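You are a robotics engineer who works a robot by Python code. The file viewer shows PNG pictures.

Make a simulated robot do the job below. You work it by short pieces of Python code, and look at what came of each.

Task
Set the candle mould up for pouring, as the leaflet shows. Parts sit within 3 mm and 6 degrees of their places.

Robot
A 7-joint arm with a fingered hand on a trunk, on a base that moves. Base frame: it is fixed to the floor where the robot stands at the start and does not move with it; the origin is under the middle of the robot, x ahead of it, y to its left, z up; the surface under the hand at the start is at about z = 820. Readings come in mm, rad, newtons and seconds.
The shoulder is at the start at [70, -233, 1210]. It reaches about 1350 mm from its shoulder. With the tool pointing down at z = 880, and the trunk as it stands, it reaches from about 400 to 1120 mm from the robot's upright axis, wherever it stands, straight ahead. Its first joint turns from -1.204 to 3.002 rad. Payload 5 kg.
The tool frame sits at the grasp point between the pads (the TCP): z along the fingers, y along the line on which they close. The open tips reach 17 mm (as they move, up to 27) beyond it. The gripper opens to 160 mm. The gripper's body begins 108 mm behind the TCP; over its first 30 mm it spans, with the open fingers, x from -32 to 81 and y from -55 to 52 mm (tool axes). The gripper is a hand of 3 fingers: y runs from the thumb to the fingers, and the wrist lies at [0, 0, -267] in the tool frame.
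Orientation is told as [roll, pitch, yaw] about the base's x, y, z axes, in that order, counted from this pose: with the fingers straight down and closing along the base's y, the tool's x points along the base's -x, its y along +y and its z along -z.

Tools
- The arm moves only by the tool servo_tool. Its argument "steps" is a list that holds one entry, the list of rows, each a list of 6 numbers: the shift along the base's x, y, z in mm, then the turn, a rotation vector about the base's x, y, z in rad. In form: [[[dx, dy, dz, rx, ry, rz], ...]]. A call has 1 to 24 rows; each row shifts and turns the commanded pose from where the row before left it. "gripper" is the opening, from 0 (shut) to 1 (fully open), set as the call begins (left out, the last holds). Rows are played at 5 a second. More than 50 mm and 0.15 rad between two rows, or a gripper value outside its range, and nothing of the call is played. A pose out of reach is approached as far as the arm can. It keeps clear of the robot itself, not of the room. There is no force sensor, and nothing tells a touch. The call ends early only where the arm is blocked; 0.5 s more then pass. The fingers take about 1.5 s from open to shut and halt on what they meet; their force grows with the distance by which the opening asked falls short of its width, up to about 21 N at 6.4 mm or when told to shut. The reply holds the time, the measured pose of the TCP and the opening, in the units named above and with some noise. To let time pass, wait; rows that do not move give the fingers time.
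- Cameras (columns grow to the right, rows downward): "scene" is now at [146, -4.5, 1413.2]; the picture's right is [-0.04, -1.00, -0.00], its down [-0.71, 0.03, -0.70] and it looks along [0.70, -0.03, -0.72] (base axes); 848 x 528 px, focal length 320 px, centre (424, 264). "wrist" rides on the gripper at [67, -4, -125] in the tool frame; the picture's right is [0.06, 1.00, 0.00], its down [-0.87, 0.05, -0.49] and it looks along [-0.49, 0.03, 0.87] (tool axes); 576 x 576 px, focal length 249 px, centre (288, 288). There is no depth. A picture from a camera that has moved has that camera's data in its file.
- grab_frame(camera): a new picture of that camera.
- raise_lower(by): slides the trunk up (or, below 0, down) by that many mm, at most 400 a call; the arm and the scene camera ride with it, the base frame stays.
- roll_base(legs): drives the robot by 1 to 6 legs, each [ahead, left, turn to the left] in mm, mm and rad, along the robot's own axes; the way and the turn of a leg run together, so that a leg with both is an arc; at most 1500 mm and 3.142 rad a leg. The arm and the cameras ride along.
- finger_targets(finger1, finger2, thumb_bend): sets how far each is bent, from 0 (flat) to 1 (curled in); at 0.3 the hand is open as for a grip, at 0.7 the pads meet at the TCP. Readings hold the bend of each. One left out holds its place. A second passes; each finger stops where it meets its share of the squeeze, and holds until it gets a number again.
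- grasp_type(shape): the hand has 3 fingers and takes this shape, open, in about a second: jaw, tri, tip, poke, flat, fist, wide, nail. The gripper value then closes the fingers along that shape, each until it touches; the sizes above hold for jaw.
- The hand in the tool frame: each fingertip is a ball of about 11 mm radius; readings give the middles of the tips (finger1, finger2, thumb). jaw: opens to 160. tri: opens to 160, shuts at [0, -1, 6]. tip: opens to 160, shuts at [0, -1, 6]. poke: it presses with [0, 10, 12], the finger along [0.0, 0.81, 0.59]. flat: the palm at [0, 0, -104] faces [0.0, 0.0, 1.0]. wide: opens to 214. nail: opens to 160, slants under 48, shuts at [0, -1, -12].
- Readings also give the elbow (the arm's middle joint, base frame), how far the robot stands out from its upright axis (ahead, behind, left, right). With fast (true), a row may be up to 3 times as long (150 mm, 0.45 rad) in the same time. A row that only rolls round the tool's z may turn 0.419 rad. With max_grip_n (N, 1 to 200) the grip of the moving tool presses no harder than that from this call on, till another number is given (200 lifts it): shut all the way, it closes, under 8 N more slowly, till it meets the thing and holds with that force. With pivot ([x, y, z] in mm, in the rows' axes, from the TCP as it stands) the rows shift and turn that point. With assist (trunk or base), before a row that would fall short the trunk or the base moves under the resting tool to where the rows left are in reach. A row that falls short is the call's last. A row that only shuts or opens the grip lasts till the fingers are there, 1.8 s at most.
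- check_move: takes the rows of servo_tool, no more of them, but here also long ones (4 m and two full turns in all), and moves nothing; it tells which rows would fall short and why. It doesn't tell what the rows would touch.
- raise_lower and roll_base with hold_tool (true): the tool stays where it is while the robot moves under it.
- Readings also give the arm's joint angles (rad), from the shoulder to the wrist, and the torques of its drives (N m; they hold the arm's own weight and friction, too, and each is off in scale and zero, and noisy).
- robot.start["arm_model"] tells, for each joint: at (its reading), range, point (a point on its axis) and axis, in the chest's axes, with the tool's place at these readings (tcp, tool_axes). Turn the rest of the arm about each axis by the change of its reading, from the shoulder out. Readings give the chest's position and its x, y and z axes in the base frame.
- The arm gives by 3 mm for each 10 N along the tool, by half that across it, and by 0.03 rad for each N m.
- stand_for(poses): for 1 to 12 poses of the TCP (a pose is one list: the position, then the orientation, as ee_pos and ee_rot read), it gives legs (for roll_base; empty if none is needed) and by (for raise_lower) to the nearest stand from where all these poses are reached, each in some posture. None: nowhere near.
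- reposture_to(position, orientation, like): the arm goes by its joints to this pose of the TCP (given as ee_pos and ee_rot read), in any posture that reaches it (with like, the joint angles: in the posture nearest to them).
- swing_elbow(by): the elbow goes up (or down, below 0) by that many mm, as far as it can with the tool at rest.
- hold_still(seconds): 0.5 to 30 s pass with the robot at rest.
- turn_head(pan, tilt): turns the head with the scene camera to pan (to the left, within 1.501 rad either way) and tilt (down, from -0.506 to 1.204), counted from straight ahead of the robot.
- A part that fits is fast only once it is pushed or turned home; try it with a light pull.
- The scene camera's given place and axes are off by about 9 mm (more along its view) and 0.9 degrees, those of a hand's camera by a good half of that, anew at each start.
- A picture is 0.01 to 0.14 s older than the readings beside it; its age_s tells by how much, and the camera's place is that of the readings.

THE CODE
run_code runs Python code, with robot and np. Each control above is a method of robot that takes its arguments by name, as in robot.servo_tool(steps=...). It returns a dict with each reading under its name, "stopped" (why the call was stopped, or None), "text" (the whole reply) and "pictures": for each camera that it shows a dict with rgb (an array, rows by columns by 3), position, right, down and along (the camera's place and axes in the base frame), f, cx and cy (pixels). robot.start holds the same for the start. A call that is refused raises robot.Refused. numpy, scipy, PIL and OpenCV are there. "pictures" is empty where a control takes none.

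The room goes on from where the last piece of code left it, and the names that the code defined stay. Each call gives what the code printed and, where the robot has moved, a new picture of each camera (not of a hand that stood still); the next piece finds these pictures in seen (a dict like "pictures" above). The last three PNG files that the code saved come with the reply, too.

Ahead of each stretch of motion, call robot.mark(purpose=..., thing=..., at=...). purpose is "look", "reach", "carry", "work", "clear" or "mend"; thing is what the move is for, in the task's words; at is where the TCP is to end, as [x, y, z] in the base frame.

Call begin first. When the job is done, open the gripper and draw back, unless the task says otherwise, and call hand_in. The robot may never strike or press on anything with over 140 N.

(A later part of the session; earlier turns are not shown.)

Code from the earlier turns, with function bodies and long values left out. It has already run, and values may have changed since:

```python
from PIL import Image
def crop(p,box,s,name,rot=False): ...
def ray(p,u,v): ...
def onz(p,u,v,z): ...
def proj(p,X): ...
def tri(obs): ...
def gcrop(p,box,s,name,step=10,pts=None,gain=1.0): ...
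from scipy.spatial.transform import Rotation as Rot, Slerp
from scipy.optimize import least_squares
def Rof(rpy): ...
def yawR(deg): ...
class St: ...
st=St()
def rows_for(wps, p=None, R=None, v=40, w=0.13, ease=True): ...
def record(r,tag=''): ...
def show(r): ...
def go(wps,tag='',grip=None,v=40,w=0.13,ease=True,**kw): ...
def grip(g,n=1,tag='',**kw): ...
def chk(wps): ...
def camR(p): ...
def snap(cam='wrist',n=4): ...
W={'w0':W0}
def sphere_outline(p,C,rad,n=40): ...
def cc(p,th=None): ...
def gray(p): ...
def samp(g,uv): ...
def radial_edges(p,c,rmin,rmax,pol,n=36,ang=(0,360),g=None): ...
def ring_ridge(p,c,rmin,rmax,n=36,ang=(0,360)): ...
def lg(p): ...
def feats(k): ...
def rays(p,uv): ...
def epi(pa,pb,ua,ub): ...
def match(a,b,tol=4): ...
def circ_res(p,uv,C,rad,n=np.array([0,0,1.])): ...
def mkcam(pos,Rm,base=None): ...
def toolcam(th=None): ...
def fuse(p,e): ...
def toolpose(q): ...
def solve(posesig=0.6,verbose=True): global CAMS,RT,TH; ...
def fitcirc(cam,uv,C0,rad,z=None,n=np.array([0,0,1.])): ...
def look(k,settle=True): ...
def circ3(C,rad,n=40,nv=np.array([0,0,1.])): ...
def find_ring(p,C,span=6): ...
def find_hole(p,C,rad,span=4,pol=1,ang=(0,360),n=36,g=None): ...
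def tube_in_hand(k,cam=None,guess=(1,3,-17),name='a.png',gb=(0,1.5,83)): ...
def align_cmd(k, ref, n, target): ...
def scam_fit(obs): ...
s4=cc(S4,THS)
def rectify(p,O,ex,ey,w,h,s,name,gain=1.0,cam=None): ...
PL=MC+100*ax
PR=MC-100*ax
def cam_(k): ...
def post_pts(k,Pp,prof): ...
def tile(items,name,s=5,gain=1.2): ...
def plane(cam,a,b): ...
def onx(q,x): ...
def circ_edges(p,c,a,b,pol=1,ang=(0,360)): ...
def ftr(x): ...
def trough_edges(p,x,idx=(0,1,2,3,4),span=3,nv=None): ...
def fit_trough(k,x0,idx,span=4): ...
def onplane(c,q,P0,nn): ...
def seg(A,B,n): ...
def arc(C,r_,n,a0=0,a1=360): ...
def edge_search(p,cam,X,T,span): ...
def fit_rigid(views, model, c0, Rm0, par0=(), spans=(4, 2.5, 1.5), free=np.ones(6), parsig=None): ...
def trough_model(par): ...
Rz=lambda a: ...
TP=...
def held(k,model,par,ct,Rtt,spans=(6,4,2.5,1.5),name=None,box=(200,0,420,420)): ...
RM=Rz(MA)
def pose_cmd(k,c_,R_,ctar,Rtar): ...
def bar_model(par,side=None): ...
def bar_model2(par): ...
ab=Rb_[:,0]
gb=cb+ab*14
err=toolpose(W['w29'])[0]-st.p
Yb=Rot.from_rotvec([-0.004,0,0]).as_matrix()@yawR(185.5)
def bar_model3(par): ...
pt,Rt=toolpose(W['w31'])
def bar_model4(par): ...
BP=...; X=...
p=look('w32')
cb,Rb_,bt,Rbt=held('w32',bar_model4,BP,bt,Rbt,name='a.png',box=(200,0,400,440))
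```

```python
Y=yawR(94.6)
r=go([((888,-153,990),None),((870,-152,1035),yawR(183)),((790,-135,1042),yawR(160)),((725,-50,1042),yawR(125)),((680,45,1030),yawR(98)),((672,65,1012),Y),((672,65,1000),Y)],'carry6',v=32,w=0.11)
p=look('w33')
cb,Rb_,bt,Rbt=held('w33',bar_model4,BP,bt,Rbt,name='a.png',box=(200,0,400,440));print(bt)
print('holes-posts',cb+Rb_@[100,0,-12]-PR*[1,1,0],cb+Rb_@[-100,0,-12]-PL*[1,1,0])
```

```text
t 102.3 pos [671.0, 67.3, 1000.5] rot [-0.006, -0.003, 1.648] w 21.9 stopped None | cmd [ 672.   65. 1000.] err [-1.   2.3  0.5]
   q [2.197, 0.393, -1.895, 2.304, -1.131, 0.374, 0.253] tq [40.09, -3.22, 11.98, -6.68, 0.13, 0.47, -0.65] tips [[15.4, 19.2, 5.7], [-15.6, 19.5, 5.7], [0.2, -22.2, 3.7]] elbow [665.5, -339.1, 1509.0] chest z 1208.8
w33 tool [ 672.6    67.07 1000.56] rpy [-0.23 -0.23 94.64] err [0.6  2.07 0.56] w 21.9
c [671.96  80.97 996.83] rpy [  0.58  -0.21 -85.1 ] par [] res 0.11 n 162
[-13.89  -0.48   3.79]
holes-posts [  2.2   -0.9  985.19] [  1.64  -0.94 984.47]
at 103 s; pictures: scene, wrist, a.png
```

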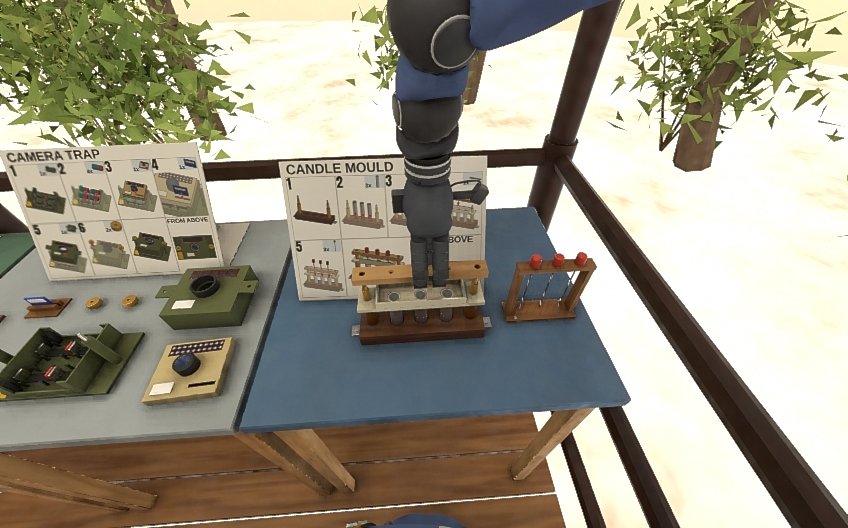

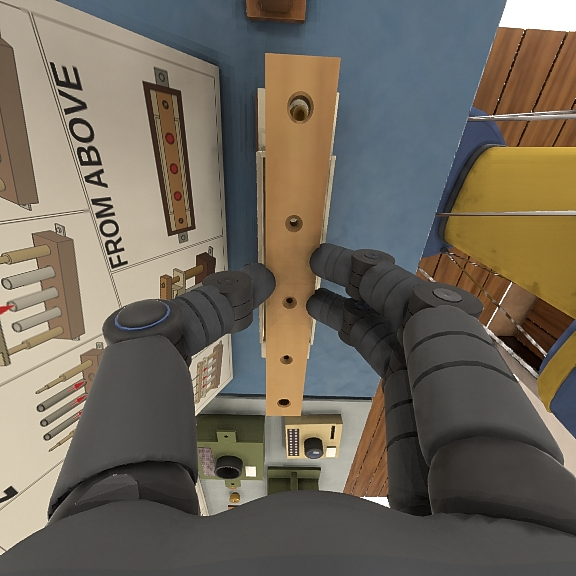

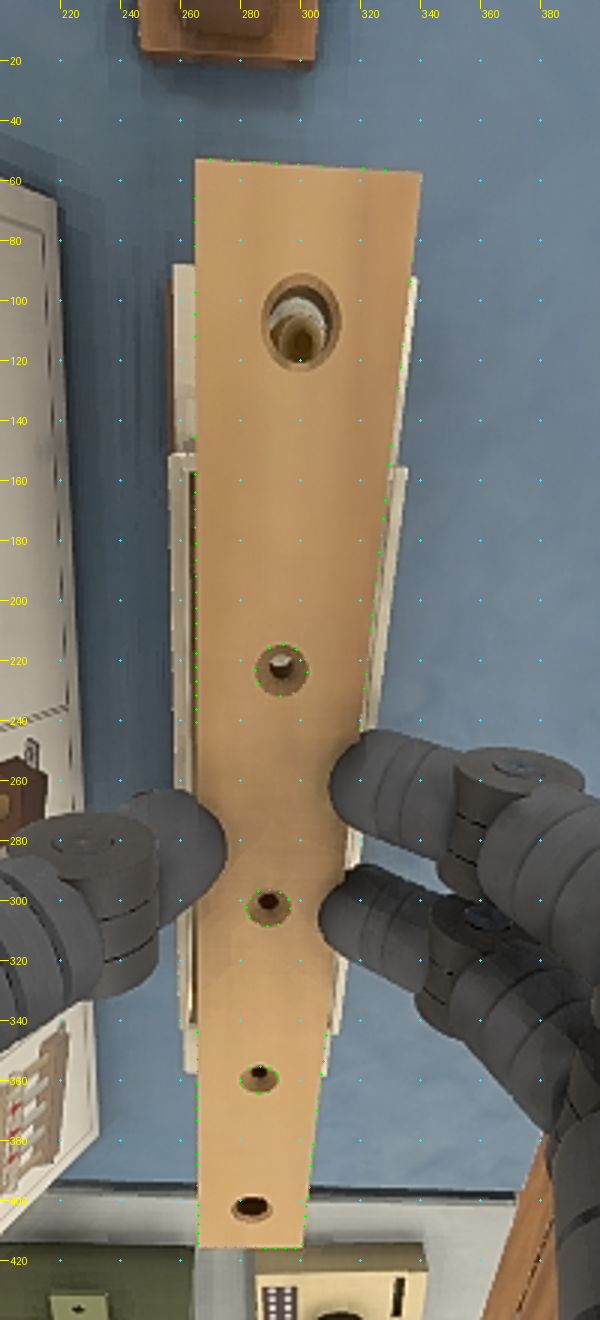

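```python
flat=np.array([1,1,1,0,0,1.])
def trough_free(par):
    L,Wd,H,LP,r1,r2=par
    m=[seg((-L+2,s_*Wd,H),(L-2,s_*Wd,H),40) for s_ in(1,-1)]+[seg((-L,-Wd+2,H),(-L,Wd-2,H),10),seg((-LP,-Wd+2,0),(-LP,-8,0),5),seg((-LP,14,0),(-LP,Wd-2,0),4),seg((LP,-Wd+2,0),(LP,-12,0),4),seg((LP,12,0),(LP,Wd-2,0),4)]
    m+=[seg((-115,s_*Wd,0),(-93,s_*Wd,0),8) for s_ in(1,-1)]
    return m
c27,R27,_,X=fit_rigid([(W['w27'],cc(W['w27']))],lambda q:trough_free(TP),[670.2,81.85,928.2],RM,free=flat,spans=(3,2,1.5))
cam=cc(W['w27'])
gcrop(W['w27'],(250,35,365,365),4,'b.png',pts=np.r_[proj(cam,X),proj(cam,circ3([*(c27-100*R27[:,0])[:2],977.5],1.5,12)),proj(cam,circ3([*(c27+100*R27[:,0])[:2],977.5],1.5,12))])
def trough_sides(par):
    L,Wd,H,LP,r1,r2=par
    m=[seg((-L+2,s_*Wd,H),(-25,s_*Wd,H),30) for s_ in(1,-1)]+[seg((45,s_*Wd,H),(L-2,s_*Wd,H),14) for s_ in(1,-1)]
    m+=[seg((-L,-Wd+.7,H),(-L,-Wd+3,H),4),seg((-L,Wd-3,H),(-L,Wd-.7,H),4),seg((-LP,-Wd+1,0),(-LP,-Wd+3.5,0),4),seg((LP,-Wd+1,0),(LP,-Wd+4,0),4)]
    return m
c33,R33,_,X=fit_rigid([(W['w33'],cc(W['w33']))],lambda q:trough_sides(TP),c27,R27,free=np.array([1,1,0,0,0,1.]),spans=(2.5,1.5,1.2))
gcrop(W['w33'],(245,80,350,370),4,'a.png',pts=proj(cc(W['w33']),X))
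print('bar-trough',cb+Rb_@[100,0,-12]-(c33-100*R33[:,0]),cb+Rb_@[-100,0,-12]-(c33+100*R33[:,0]))
```

```text
c [669.88  82.23 928.  ] rpy [ 0.    0.   94.88] par [] res 0.102 n 129
c [670.72  81.4  928.  ] rpy [ 0.    0.   94.91] par [] res 0.198 n 108
bar-trough [ 1.34 -0.47 57.19] [ 1.39 -0.47 56.47]
at 103 s; pictures: b.png, a.png
```

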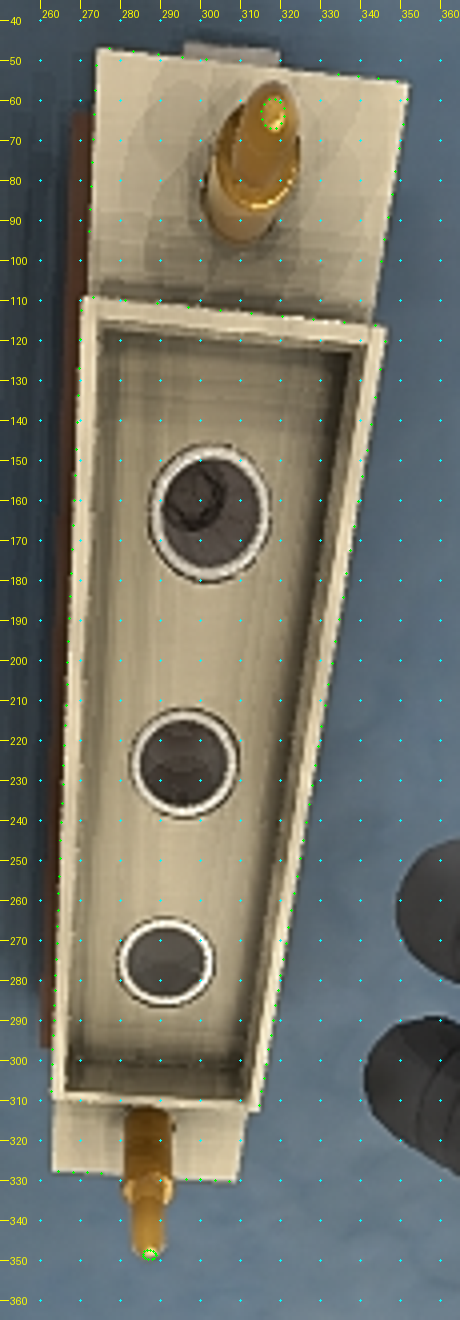

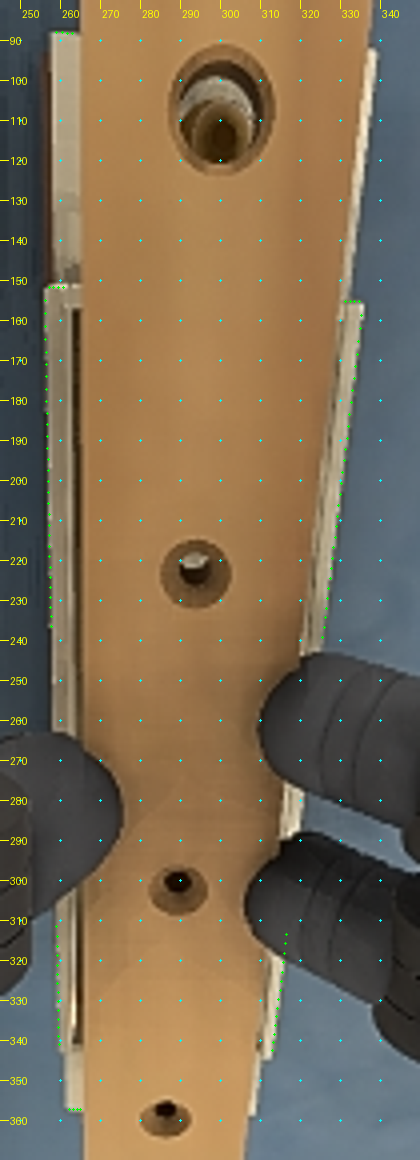

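```python
RB=Rz(np.arctan2(R33[1,0],R33[0,0])-np.pi)
pc,Rc=pose_cmd('w33',cb,Rb_,[c33[0],c33[1],992.5],RB)
r=go([(pc,Rc),(pc+[0,0,-5],None)],'bar_a',v=5)
p=look('w34')
cb,Rb_,bt,Rbt=held('w34',bar_model4,BP,bt,Rbt,spans=(3,2,1.5));print(bt)
c34,R34,_,X=fit_rigid([(p,cc(p))],lambda q:trough_sides(TP),c27,R27,free=np.array([1,1,0,0,0,1.]),spans=(2.5,1.5,1.2))
gcrop(p,(245,40,350,430),3,'a.png',pts=proj(cc(p),X))
print('bar-trough',cb+Rb_@[100,0,-12]-(c34-100*R34[:,0]),cb+Rb_@[-100,0,-12]-(c34+100*R34[:,0]))
```

```text
t 103.7 pos [670.1, 68.7, 991.4] rot [0.008, -0.005, 1.651] w 21.9 stopped None | cmd [670.8   65.43 990.63] err [-0.7   3.27  0.77]
   q [2.182, 0.389, -1.901, 2.3, -1.127, 0.367, 0.251] tq [40.25, -2.06, 11.75, -6.74, 0.15, 0.45, -0.6] tips [[15.4, 19.2, 5.7], [-15.6, 19.5, 5.7], [0.2, -22.2, 3.7]] elbow [669.4, -337.6, 1507.4] chest z 1209.2
w34 tool [670.51  69.47 992.11] rpy [ 0.34 -0.32 94.59] err [-0.3   4.04  1.48] w 21.9
c [669.87  83.39 988.42] rpy [ -0.04  -0.14 -85.16] par [] res 0.104 n 162
[-13.91  -0.51   3.76]
c [669.79  82.85 928.  ] rpy [ 0.   0.  94.9] par [] res 0.195 n 110
bar-trough [-0.02  0.5  48.67] [ 0.18  0.52 48.17]
at 104 s; pictures: scene, wrist, a.png
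```

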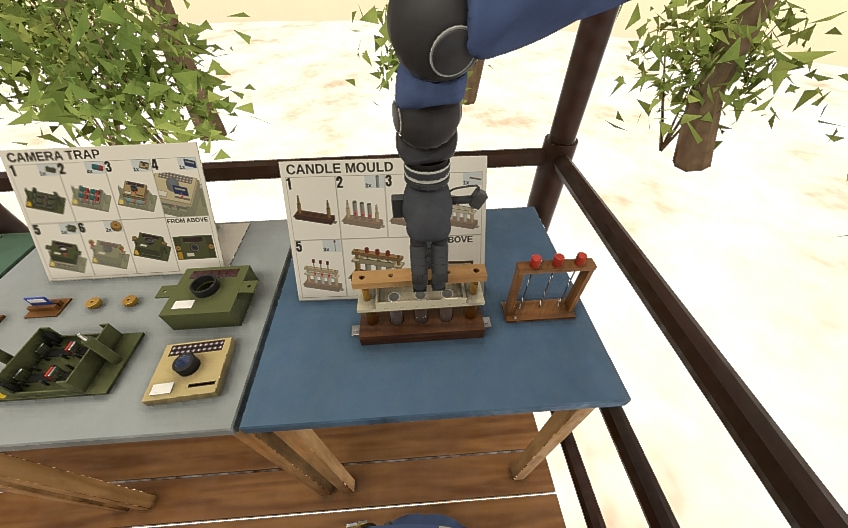

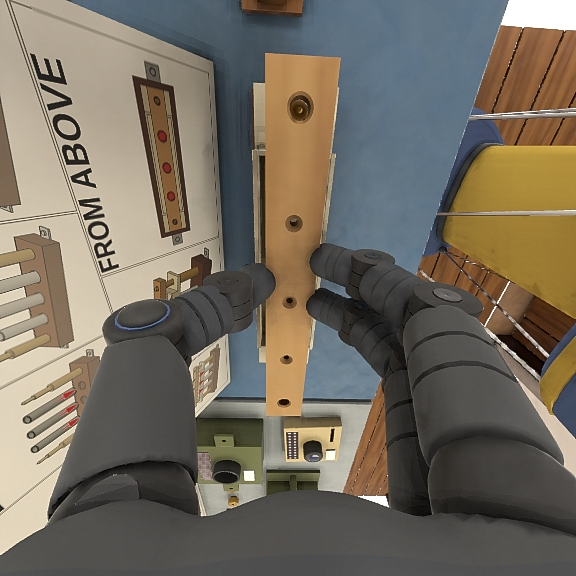

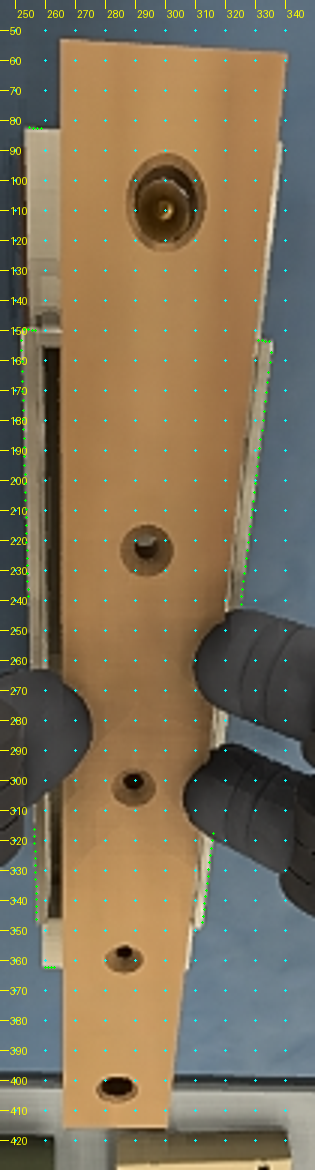

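```python
q=st.p+[0,-0.4,0]
r=go([(q+[0,0,-3],None),(q+[0,0,-22.5],None)],'bar_b',v=4.5)
p=look('w35')
cb,Rb_,bt,Rbt=held('w35',bar_model4,BP,bt,Rbt,spans=(3,2,1.5),name='a.png',box=(200,0,400,440));print(bt)
```

```text
t 106.0 pos [671.0, 67.5, 972.9] rot [0.008, -0.005, 1.651] w 21.9 stopped None | cmd [670.8   65.03 968.13] err [0.2  2.47 4.77]
   q [2.154, 0.379, -1.925, 2.304, -1.114, 0.323, 0.255] tq [37.26, -3.64, 10.28, -5.26, 0.89, 0.38, -0.65] tips [[15.4, 19.2, 5.7], [-15.6, 19.5, 5.7], [0.3, -20.9, 4.4]] elbow [676.0, -330.6, 1496.6] chest z 1211.2
w35 tool [670.56  68.14 972.89] rpy [ 0.42 -0.33 94.61] err [-0.25  3.11  4.76] w 21.9
c [669.83  81.91 969.74] rpy [ -0.5   -0.01 -85.25] par [] res 0.095 n 162
[-13.77  -0.41   3.22]
at 106 s; pictures: scene, wrist, a.png
```

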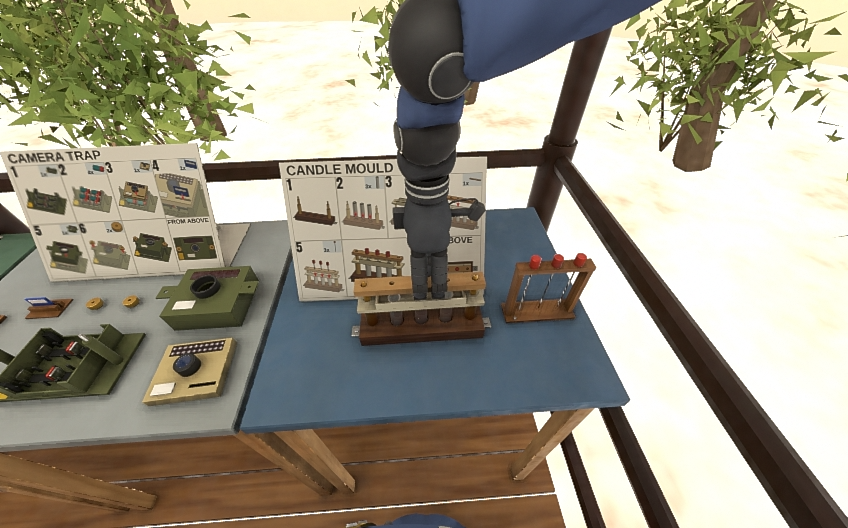

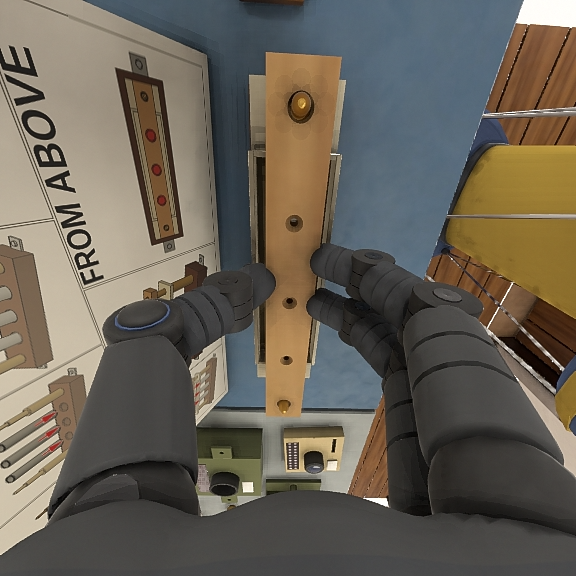

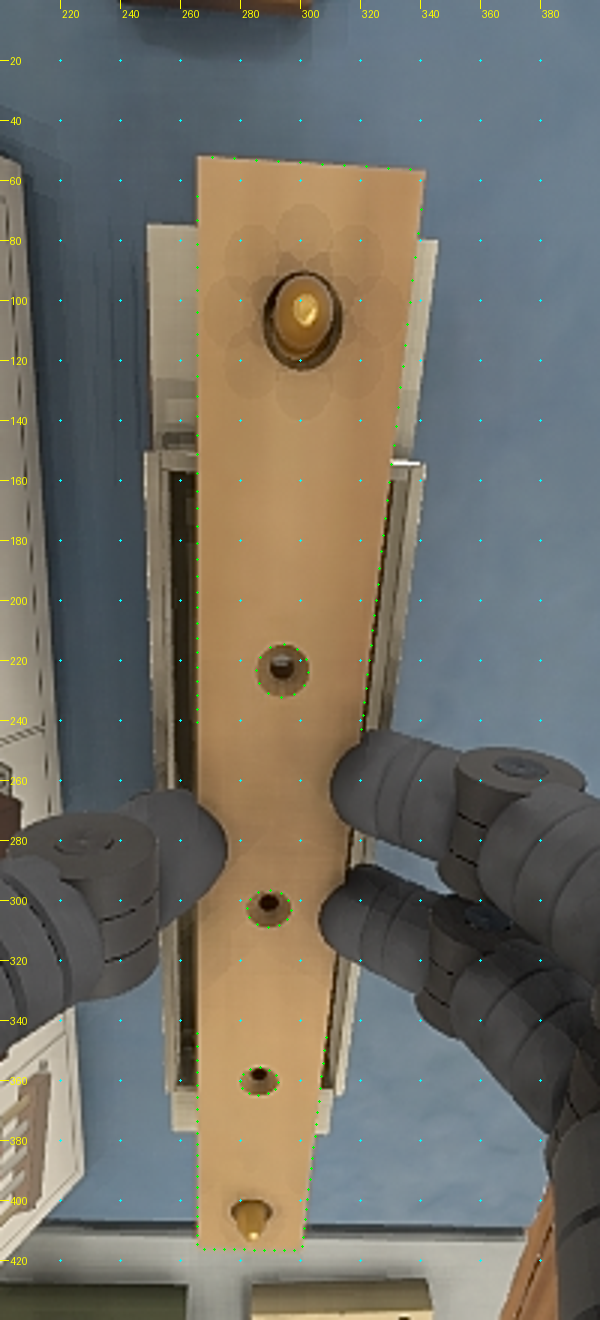

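```python
BARC=cb.copy();BARR=Rb_.copy()
c11=CAMS['w11'];c28=cc(W['w28']);c29=cc(W['w29']);c32=cc(W['w32'])
tile([('w11',(200,270,340,440),None),('w28',(260,240,380,360),None)],'a.png',s=5,gain=1.5)
tile([('w29',(215,355,395,500),None)],'b.png',s=6,gain=1.5)
```

```text
at 106 s; pictures: a.png, b.png
```

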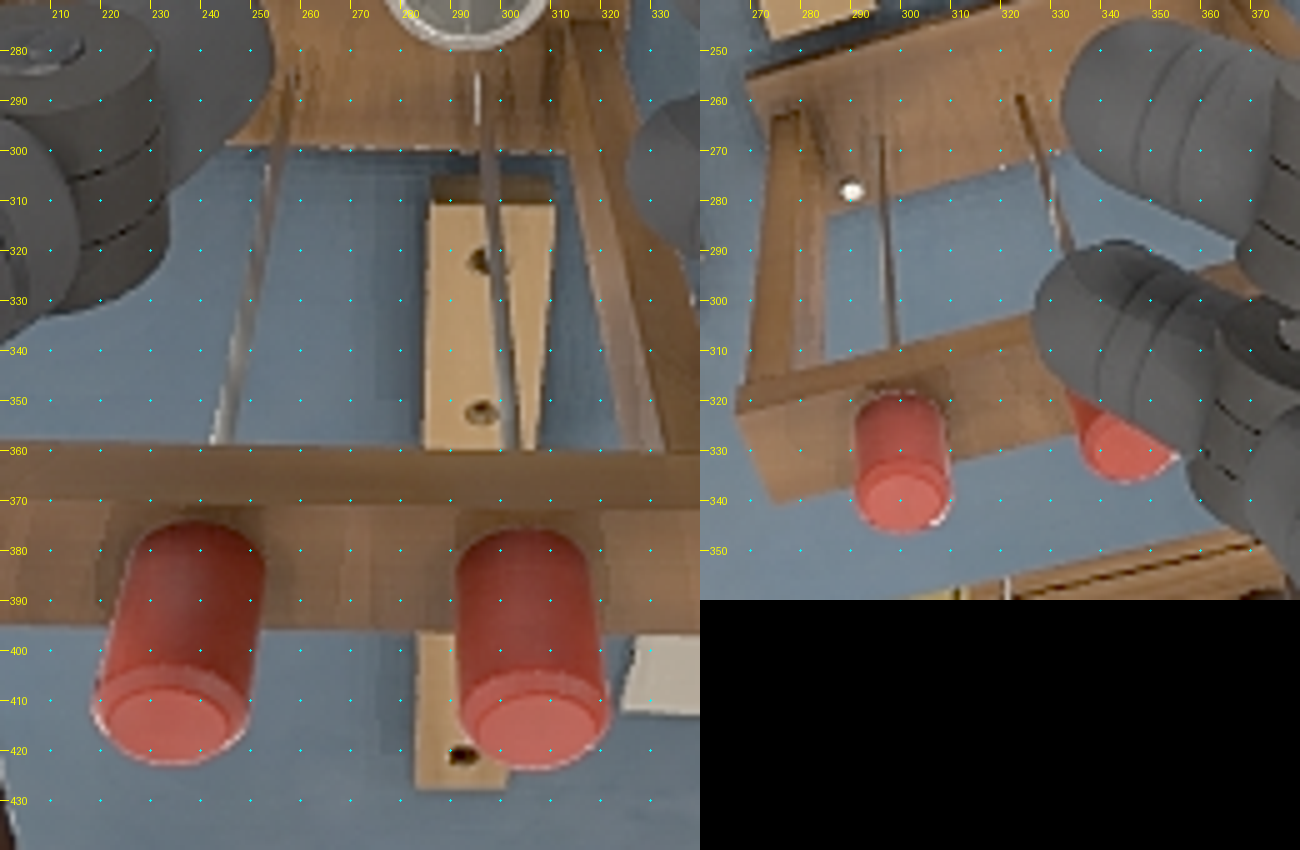

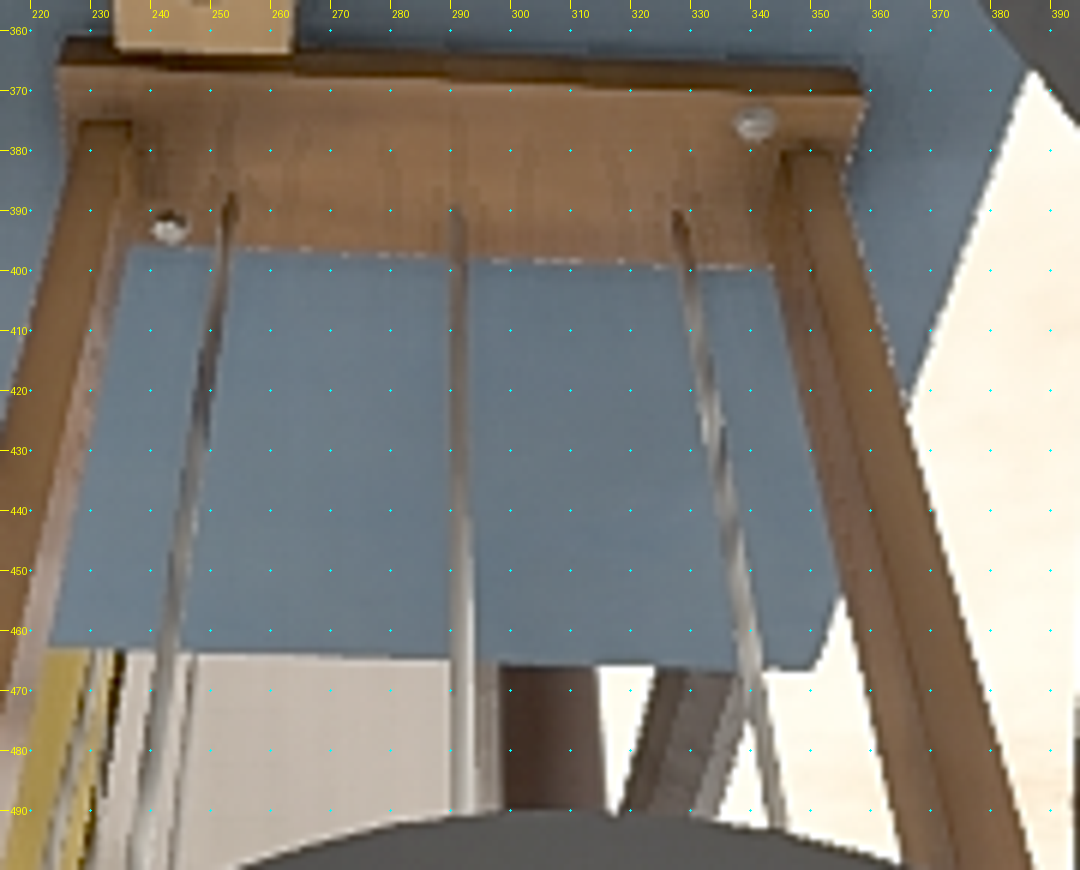

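```python
K1,e=tri([(c11,307,415.8),(c28,300.7,340),(s4,485.3,207)]);print(K1,e)
K2,e=tri([(c11,233.5,414.5),(c28,346,330),(s4,504.5,206.3)]);print(K2,e)
print('radius',np.linalg.norm(onz(c11,291.8,413,K1[2]-2)-onz(c11,322,414,K1[2]-2))/2, np.linalg.norm(onz(c11,295.5,415.6,K1[2])-onz(c11,319.3,416,K1[2]))/2)
print('tip1',tri([(c11,295.3,284),(c28,296.2,266.8),(c29,253.5,387)]),'tip2',tri([(c11,258.3,284.5),(c28,323.7,258.5),(c29,291.3,388.7)]))
print('rack corner',tri([(c11,347.5,397.5),(c28,267,322)]),tri([(c11,352.5,372),(c28,275,340.5)]))
K3=K2+(K2-K1);print(K3,np.degrees(np.arctan2(*(K1-K2)[[1,0]])))
gcrop(W['w11'],(200,350,340,440),8,'a.png',pts=np.concatenate([proj(c11,circ3(K-[0,0,dz],r_)) for K in(K1,K2) for r_,dz in[(7,0),(9,2),(9,24)]]),gain=1.5)
```

```text
[ 708.45 -128.57  992.31] [array([0.3, 1.7]), array([-0.8, -0.1]), array([0.4, 0.4])]
[ 711.08 -169.96  992.49] [array([1. , 1.6]), array([-0.4, -0.2]), array([0.5, 0.4])]
radius 8.801567864702298 6.815454641103401
tip1 (array([ 707.07, -129.72,  834.48]), [array([-0. , -0.1]), array([-0.6, -0.1]), array([0.7, 0.3])]) tip2 (array([ 711.78, -171.12,  835.74]), [array([-0.3, -0.1]), array([-0.2, -0.1]), array([-0.1,  0.2])])
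rack corner (array([717.72, -98.28, 969.75]), [array([-0.9, -0.3]), array([-0.6,  0.3])]) (array([ 693.29, -100.6 ,  969.84]), [array([-0.4, -0.1]), array([-0.2,  0.1])])
[ 713.72 -211.36  992.66] 93.64502607706146
at 106 s; pictures: a.png
```

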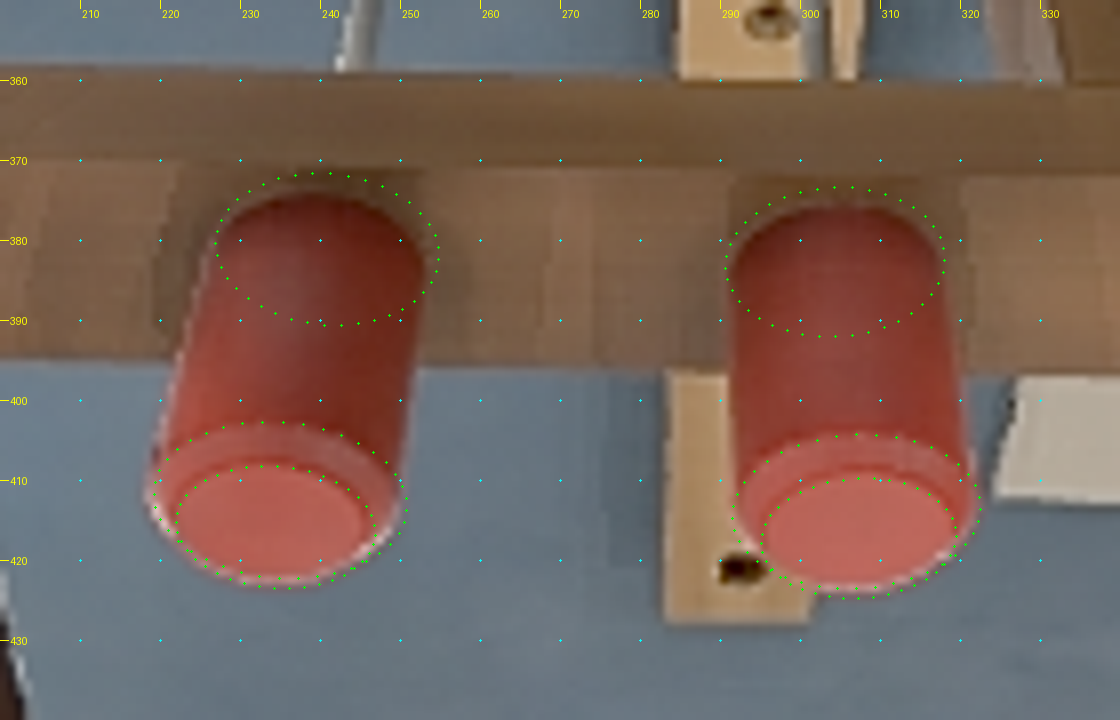

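```python
robot.mark(purpose="clear",thing="wick bar",at=[671,60,1015])
r=grip(0.27,n=1)
Y=yawR(94.5)
r=go([(st.p+[0,0,30],None),((674,50,1020),Y)],'up6',v=35)
p=look('w36')
robot.mark(purpose="reach",thing="first wick pin",at=[712,-128,988.5])
tg=K1-Y@[0,4.0,0]-np.array([-1,2.5,0])
r=go([((700,-80,1028),Y),((tg[0],tg[1],1018),Y)],'in7',v=42,grip=0.22)
p=look('w37')
Image.fromarray(W['w36']['rgb']).save('b.png')
gcrop(p,(220,120,380,340),5,'a.png',pts=np.concatenate([proj(cc(p),circ3(K-[0,0,dz],r_)) for K in(K1,K2) for r_,dz in[(6.8,0),(8.8,2)]]),gain=1.2)
```

```text
t 107.6 pos [670.8, 69.0, 969.2] rot [0.008, -0.005, 1.651] w 44.0 stopped None | cmd [670.8   65.03 968.13] err [-0.    3.97  1.07]
   q [2.15, 0.377, -1.927, 2.306, -1.112, 0.316, 0.255] tq [41.22, -1.66, 12.36, -5.98, 0.01, 0.36, -0.75] tips [[15.1, 32.5, 6.4], [-15.1, 31.8, 6.4], [0.0, -33.8, 4.1]] elbow [677.8, -330.0, 1493.8] chest z 1210.9
t 109.4 pos [673.9, 52.8, 1020.3] rot [-0.003, -0.005, 1.651] w 44.2 stopped None | cmd [ 674.   50. 1020.] err [-0.1  2.8  0.3]
   q [2.227, 0.429, -1.895, 2.306, -1.14, 0.41, 0.22] tq [39.34, -3.08, 11.86, -7.16, 0.1, 0.41, -0.75] tips [[15.1, 32.5, 6.4], [-15.1, 31.8, 6.4], [0.0, -33.8, 4.1]] elbow [646.4, -358.7, 1522.9] chest z 1210.7
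w36 tool [ 674.13   53.25 1020.71] rpy [-0.12 -0.32 94.68] err [0.13 3.25 0.71] w 44.2
t 111.7 pos [711.6, -128.2, 1018.3] rot [-0.003, -0.006, 1.65] w 34.6 stopped None | cmd [ 713.43 -130.76 1018.  ] err [-1.83  2.56  0.3 ]
   q [2.29, 0.759, -2.051, 2.321, -1.251, 0.391, -0.148] tq [36.57, -14.42, 11.82, -6.55, 0.06, 0.36, -0.57] tips [[15.3, 27.7, 5.0], [-15.0, 27.8, 5.3], [-0.4, -29.8, 5.1]] elbow [557.8, -517.0, 1484.2] chest z 1210.8
w37 tool [ 712.18 -127.52 1018.29] rpy [-0.23 -0.34 94.66] err [-1.25  3.24  0.29] w 34.6
at 112 s; pictures: scene, wrist, b.png, a.png
```

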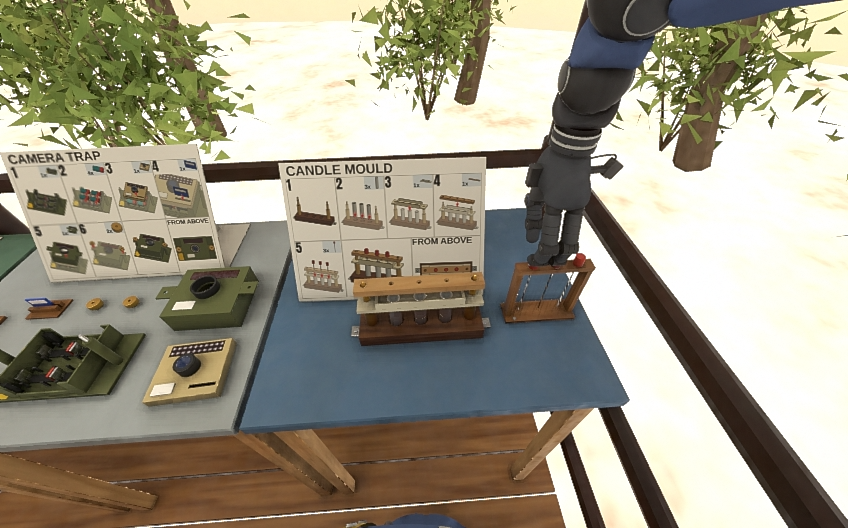

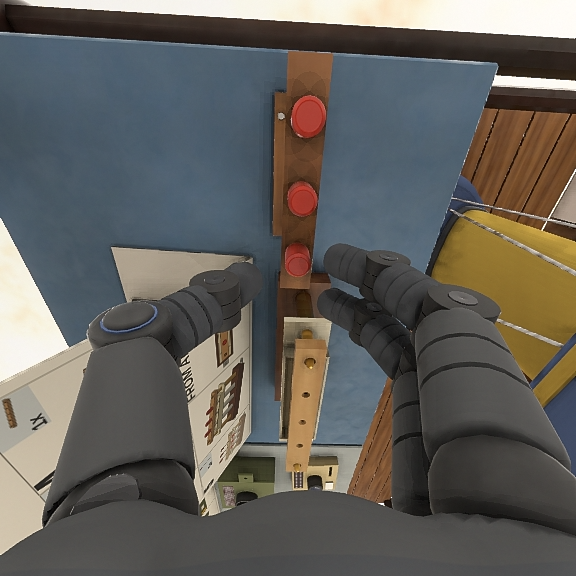

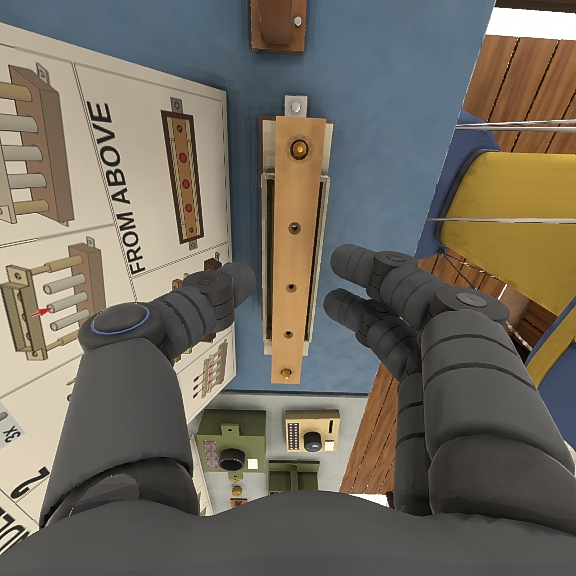

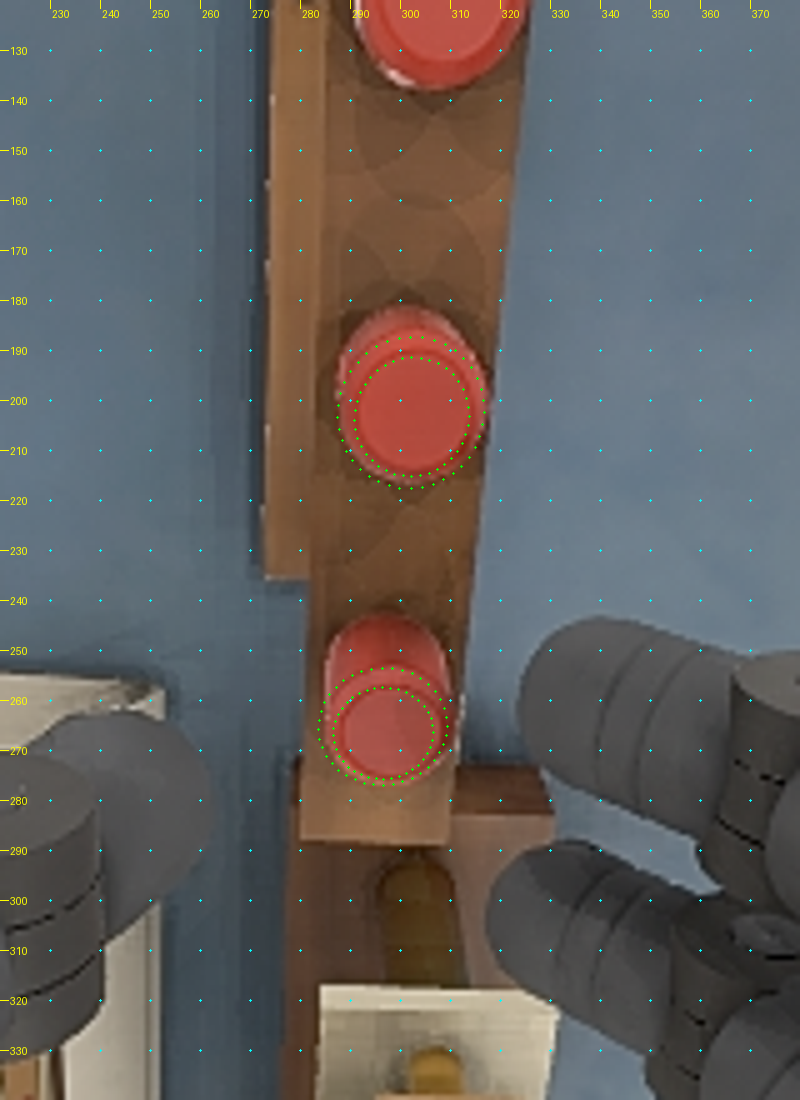

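```python
def red(p):
    a=p['rgb'].astype(float);return (a[...,0]-a[...,1]*1.0)/(a.sum(2)+30)*300
def knob_fit(p,K,cam=None,span=4,zfix=True):
    cam=cc(p) if cam is None else cam
    v=(np.array(K)-cam['position'])[:2];a0=np.degrees(np.arctan2(v[1],v[0]))
    K=np.array(K,float)
    for sp in(span,2):
        uv=find_hole(p,K-[0,0,2],8.8,span=sp,pol=-1,ang=(a0-100,a0+100),n=26,g=red(p))
        s=least_squares(lambda x:circ_res(cam,uv,np.r_[x,K[2]-2],8.8),K[:2],loss='cauchy',f_scale=0.4);K[:2]=s.x
    return K,uv
Ks=[];pts=[]
for K in(K1,K2,K3):
    Kn,uv=knob_fit(p,[K[0],K[1],992.2]);Ks.append(Kn);pts.append(uv);print(Kn)
gcrop(p,(260,80,350,300),5,'b.png',pts=np.concatenate(pts))
pt,Rt=toolpose(p);d=Rt.T@(Ks[0]-pt);print(d)
q=st.p+Rt@np.array([d[0]-0.2,d[1]-4.5,0])*[1,1,0]
r=go([([q[0],q[1],1003],None),([q[0],q[1],988],None)],'down7',v=15)
p=look('w38')
Kn,uv=knob_fit(p,Ks[0]);pt,Rt=toolpose(p);print(Kn,Rt.T@(Kn-pt))
gcrop(p,(230,220,370,340),7,'a.png',pts=uv,gain=1.3)
```

```text
[ 707.37 -129.59  992.2 ]
[ 710.54 -171.47  992.2 ]
[ 713.8  -211.16  992.2 ]
[ 1.83  5.07 26.06]
t 113.7 pos [710.7, -130.6, 988.9] rot [-0.004, -0.006, 1.651] w 34.6 stopped None | cmd [ 713.   -132.43  988.  ] err [-2.3   1.83  0.9 ]
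   q [2.243, 0.763, -2.065, 2.332, -1.239, 0.332, -0.143] tq [36.77, -12.6, 12.75, -6.25, 0.12, 0.48, -0.63] tips [[15.3, 27.7, 5.0], [-15.0, 27.8, 5.3], [-0.4, -29.8, 5.1]] elbow [569.0, -519.6, 1466.7] chest z 1210.8
w38 tool [ 710.59 -129.65  989.37] rpy [-0.18 -0.32 94.64] err [-2.41  2.77  1.37] w 34.6
[ 706.35 -128.97  992.2 ] [-1.04  4.15 -2.83]
at 114 s; pictures: scene, wrist, b.png, a.png
```

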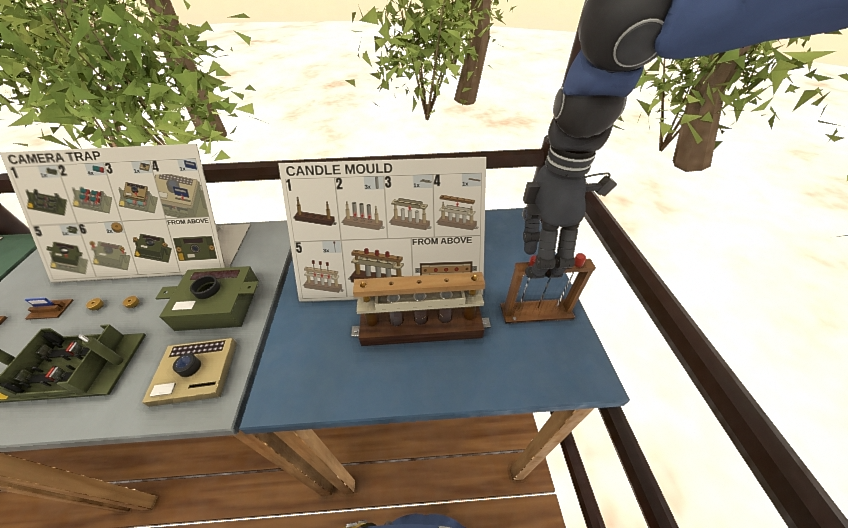

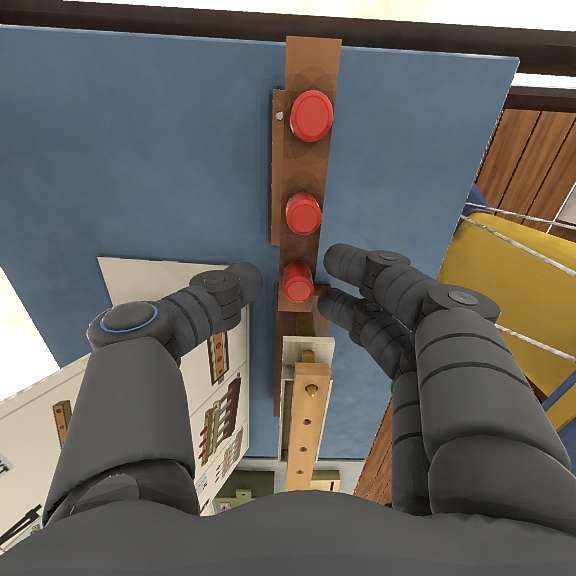

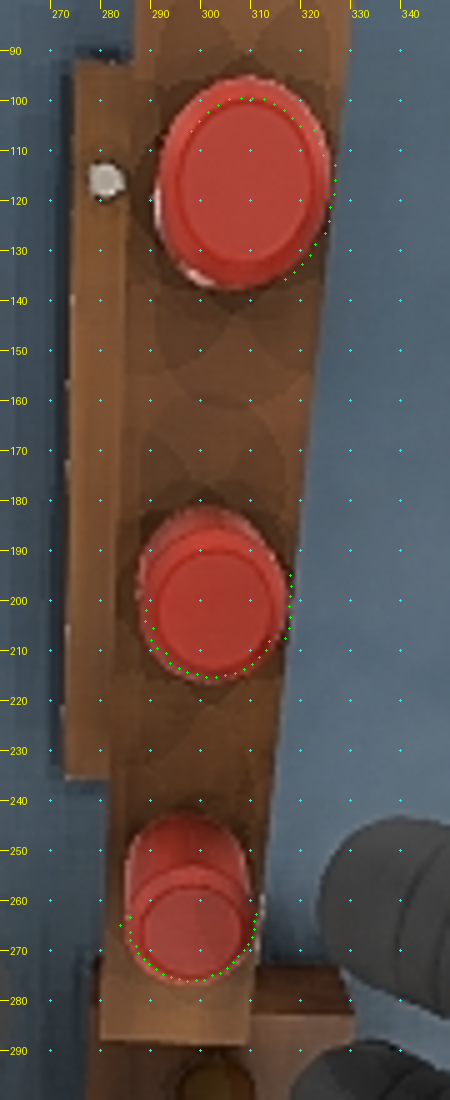

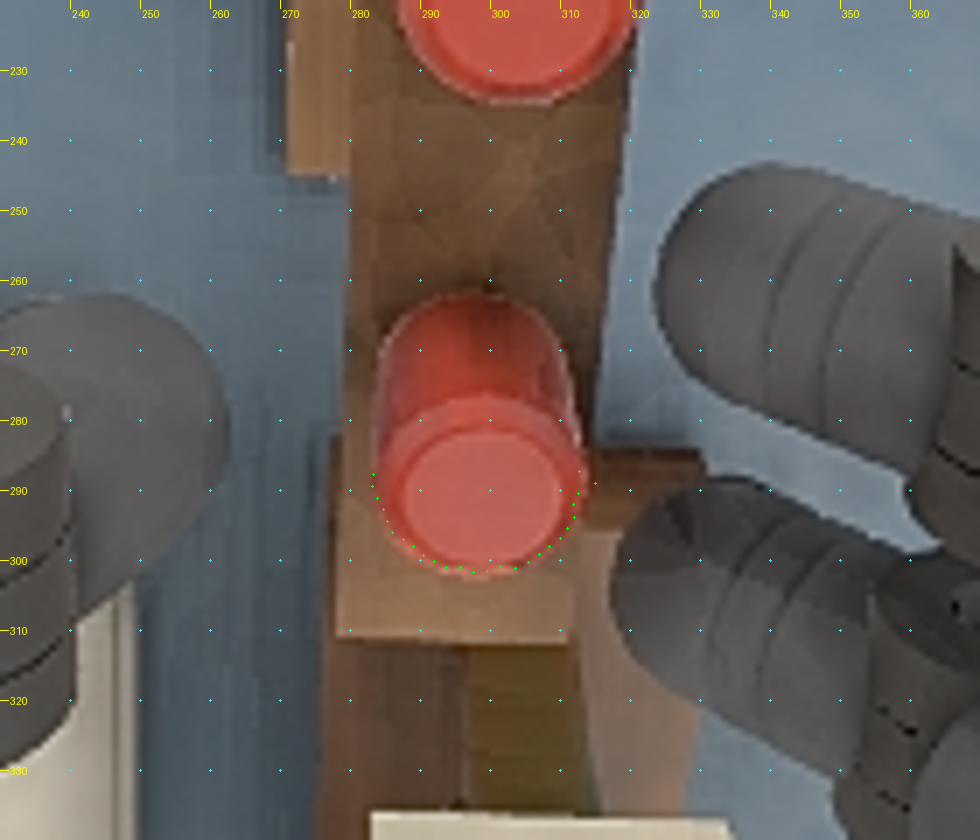

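```python
r=go([(st.p+[0,1.0,0],None)],'adj7',grip=0.0,max_grip_n=9)
r=grip(0.0)
p=look('w39',settle=False)
robot.mark(purpose="carry",thing="first wick pin",at=[670,132,988])
r=go([(st.p+[0,0,45],None)],'lift7a',v=18)
p=look('w40')
tile([('w39',(240,200,360,340),None),('w40',(240,200,360,340),None)],'a.png',s=6,gain=1.3)
```

```text
t 115.7 pos [712.1, -129.4, 988.2] rot [-0.002, -0.006, 1.651] w 5.7 stopped None | cmd [ 713.   -131.43  988.  ] err [-0.9   2.03  0.2 ]
   q [2.241, 0.761, -2.063, 2.332, -1.239, 0.332, -0.143] tq [36.99, -13.36, 12.49, -5.76, 0.01, 0.42, -0.62] tips [[15.0, 14.6, 5.6], [-15.8, 12.0, 5.6], [0.4, -15.1, 5.1]] elbow [569.0, -519.6, 1460.9] chest z 1210.8
t 116.1 pos [711.9, -129.3, 988.3] rot [-0.004, -0.006, 1.651] w 6.6 stopped None | cmd [ 713.   -131.43  988.  ] err [-1.1   2.13  0.3 ]
   q [2.241, 0.761, -2.063, 2.332, -1.239, 0.332, -0.141] tq [36.59, -13.57, 12.54, -6.39, 0.05, 0.39, -0.69] tips [[15.0, 14.6, 5.6], [-15.8, 12.0, 5.6], [0.4, -14.3, 3.4]] elbow [569.0, -519.6, 1460.9] chest z 1210.8
w39 tool [ 711.23 -128.44  988.85] rpy [-0.24 -0.39 94.63] err [-1.76  2.99  0.85] w 6.6
t 117.3 pos [711.7, -128.2, 1032.2] rot [-0.004, -0.006, 1.649] w 6.7 stopped None | cmd [ 713.   -131.43 1033.  ] err [-1.3   3.23 -0.8 ]
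   q [2.307, 0.764, -2.037, 2.314, -1.269, 0.421, -0.157] tq [35.75, -14.38, 12.2, -7.42, -0.05, 0.38, -0.68] tips [[15.0, 14.6, 5.6], [-15.8, 12.0, 5.6], [0.4, -14.3, 3.4]] elbow [551.1, -523.6, 1489.7] chest z 1211.2
w40 tool [ 711.98 -128.26 1032.49] rpy [-0.14 -0.27 94.65] err [-1.01  3.17 -0.51] w 6.7
at 118 s; pictures: scene, wrist, a.png
```

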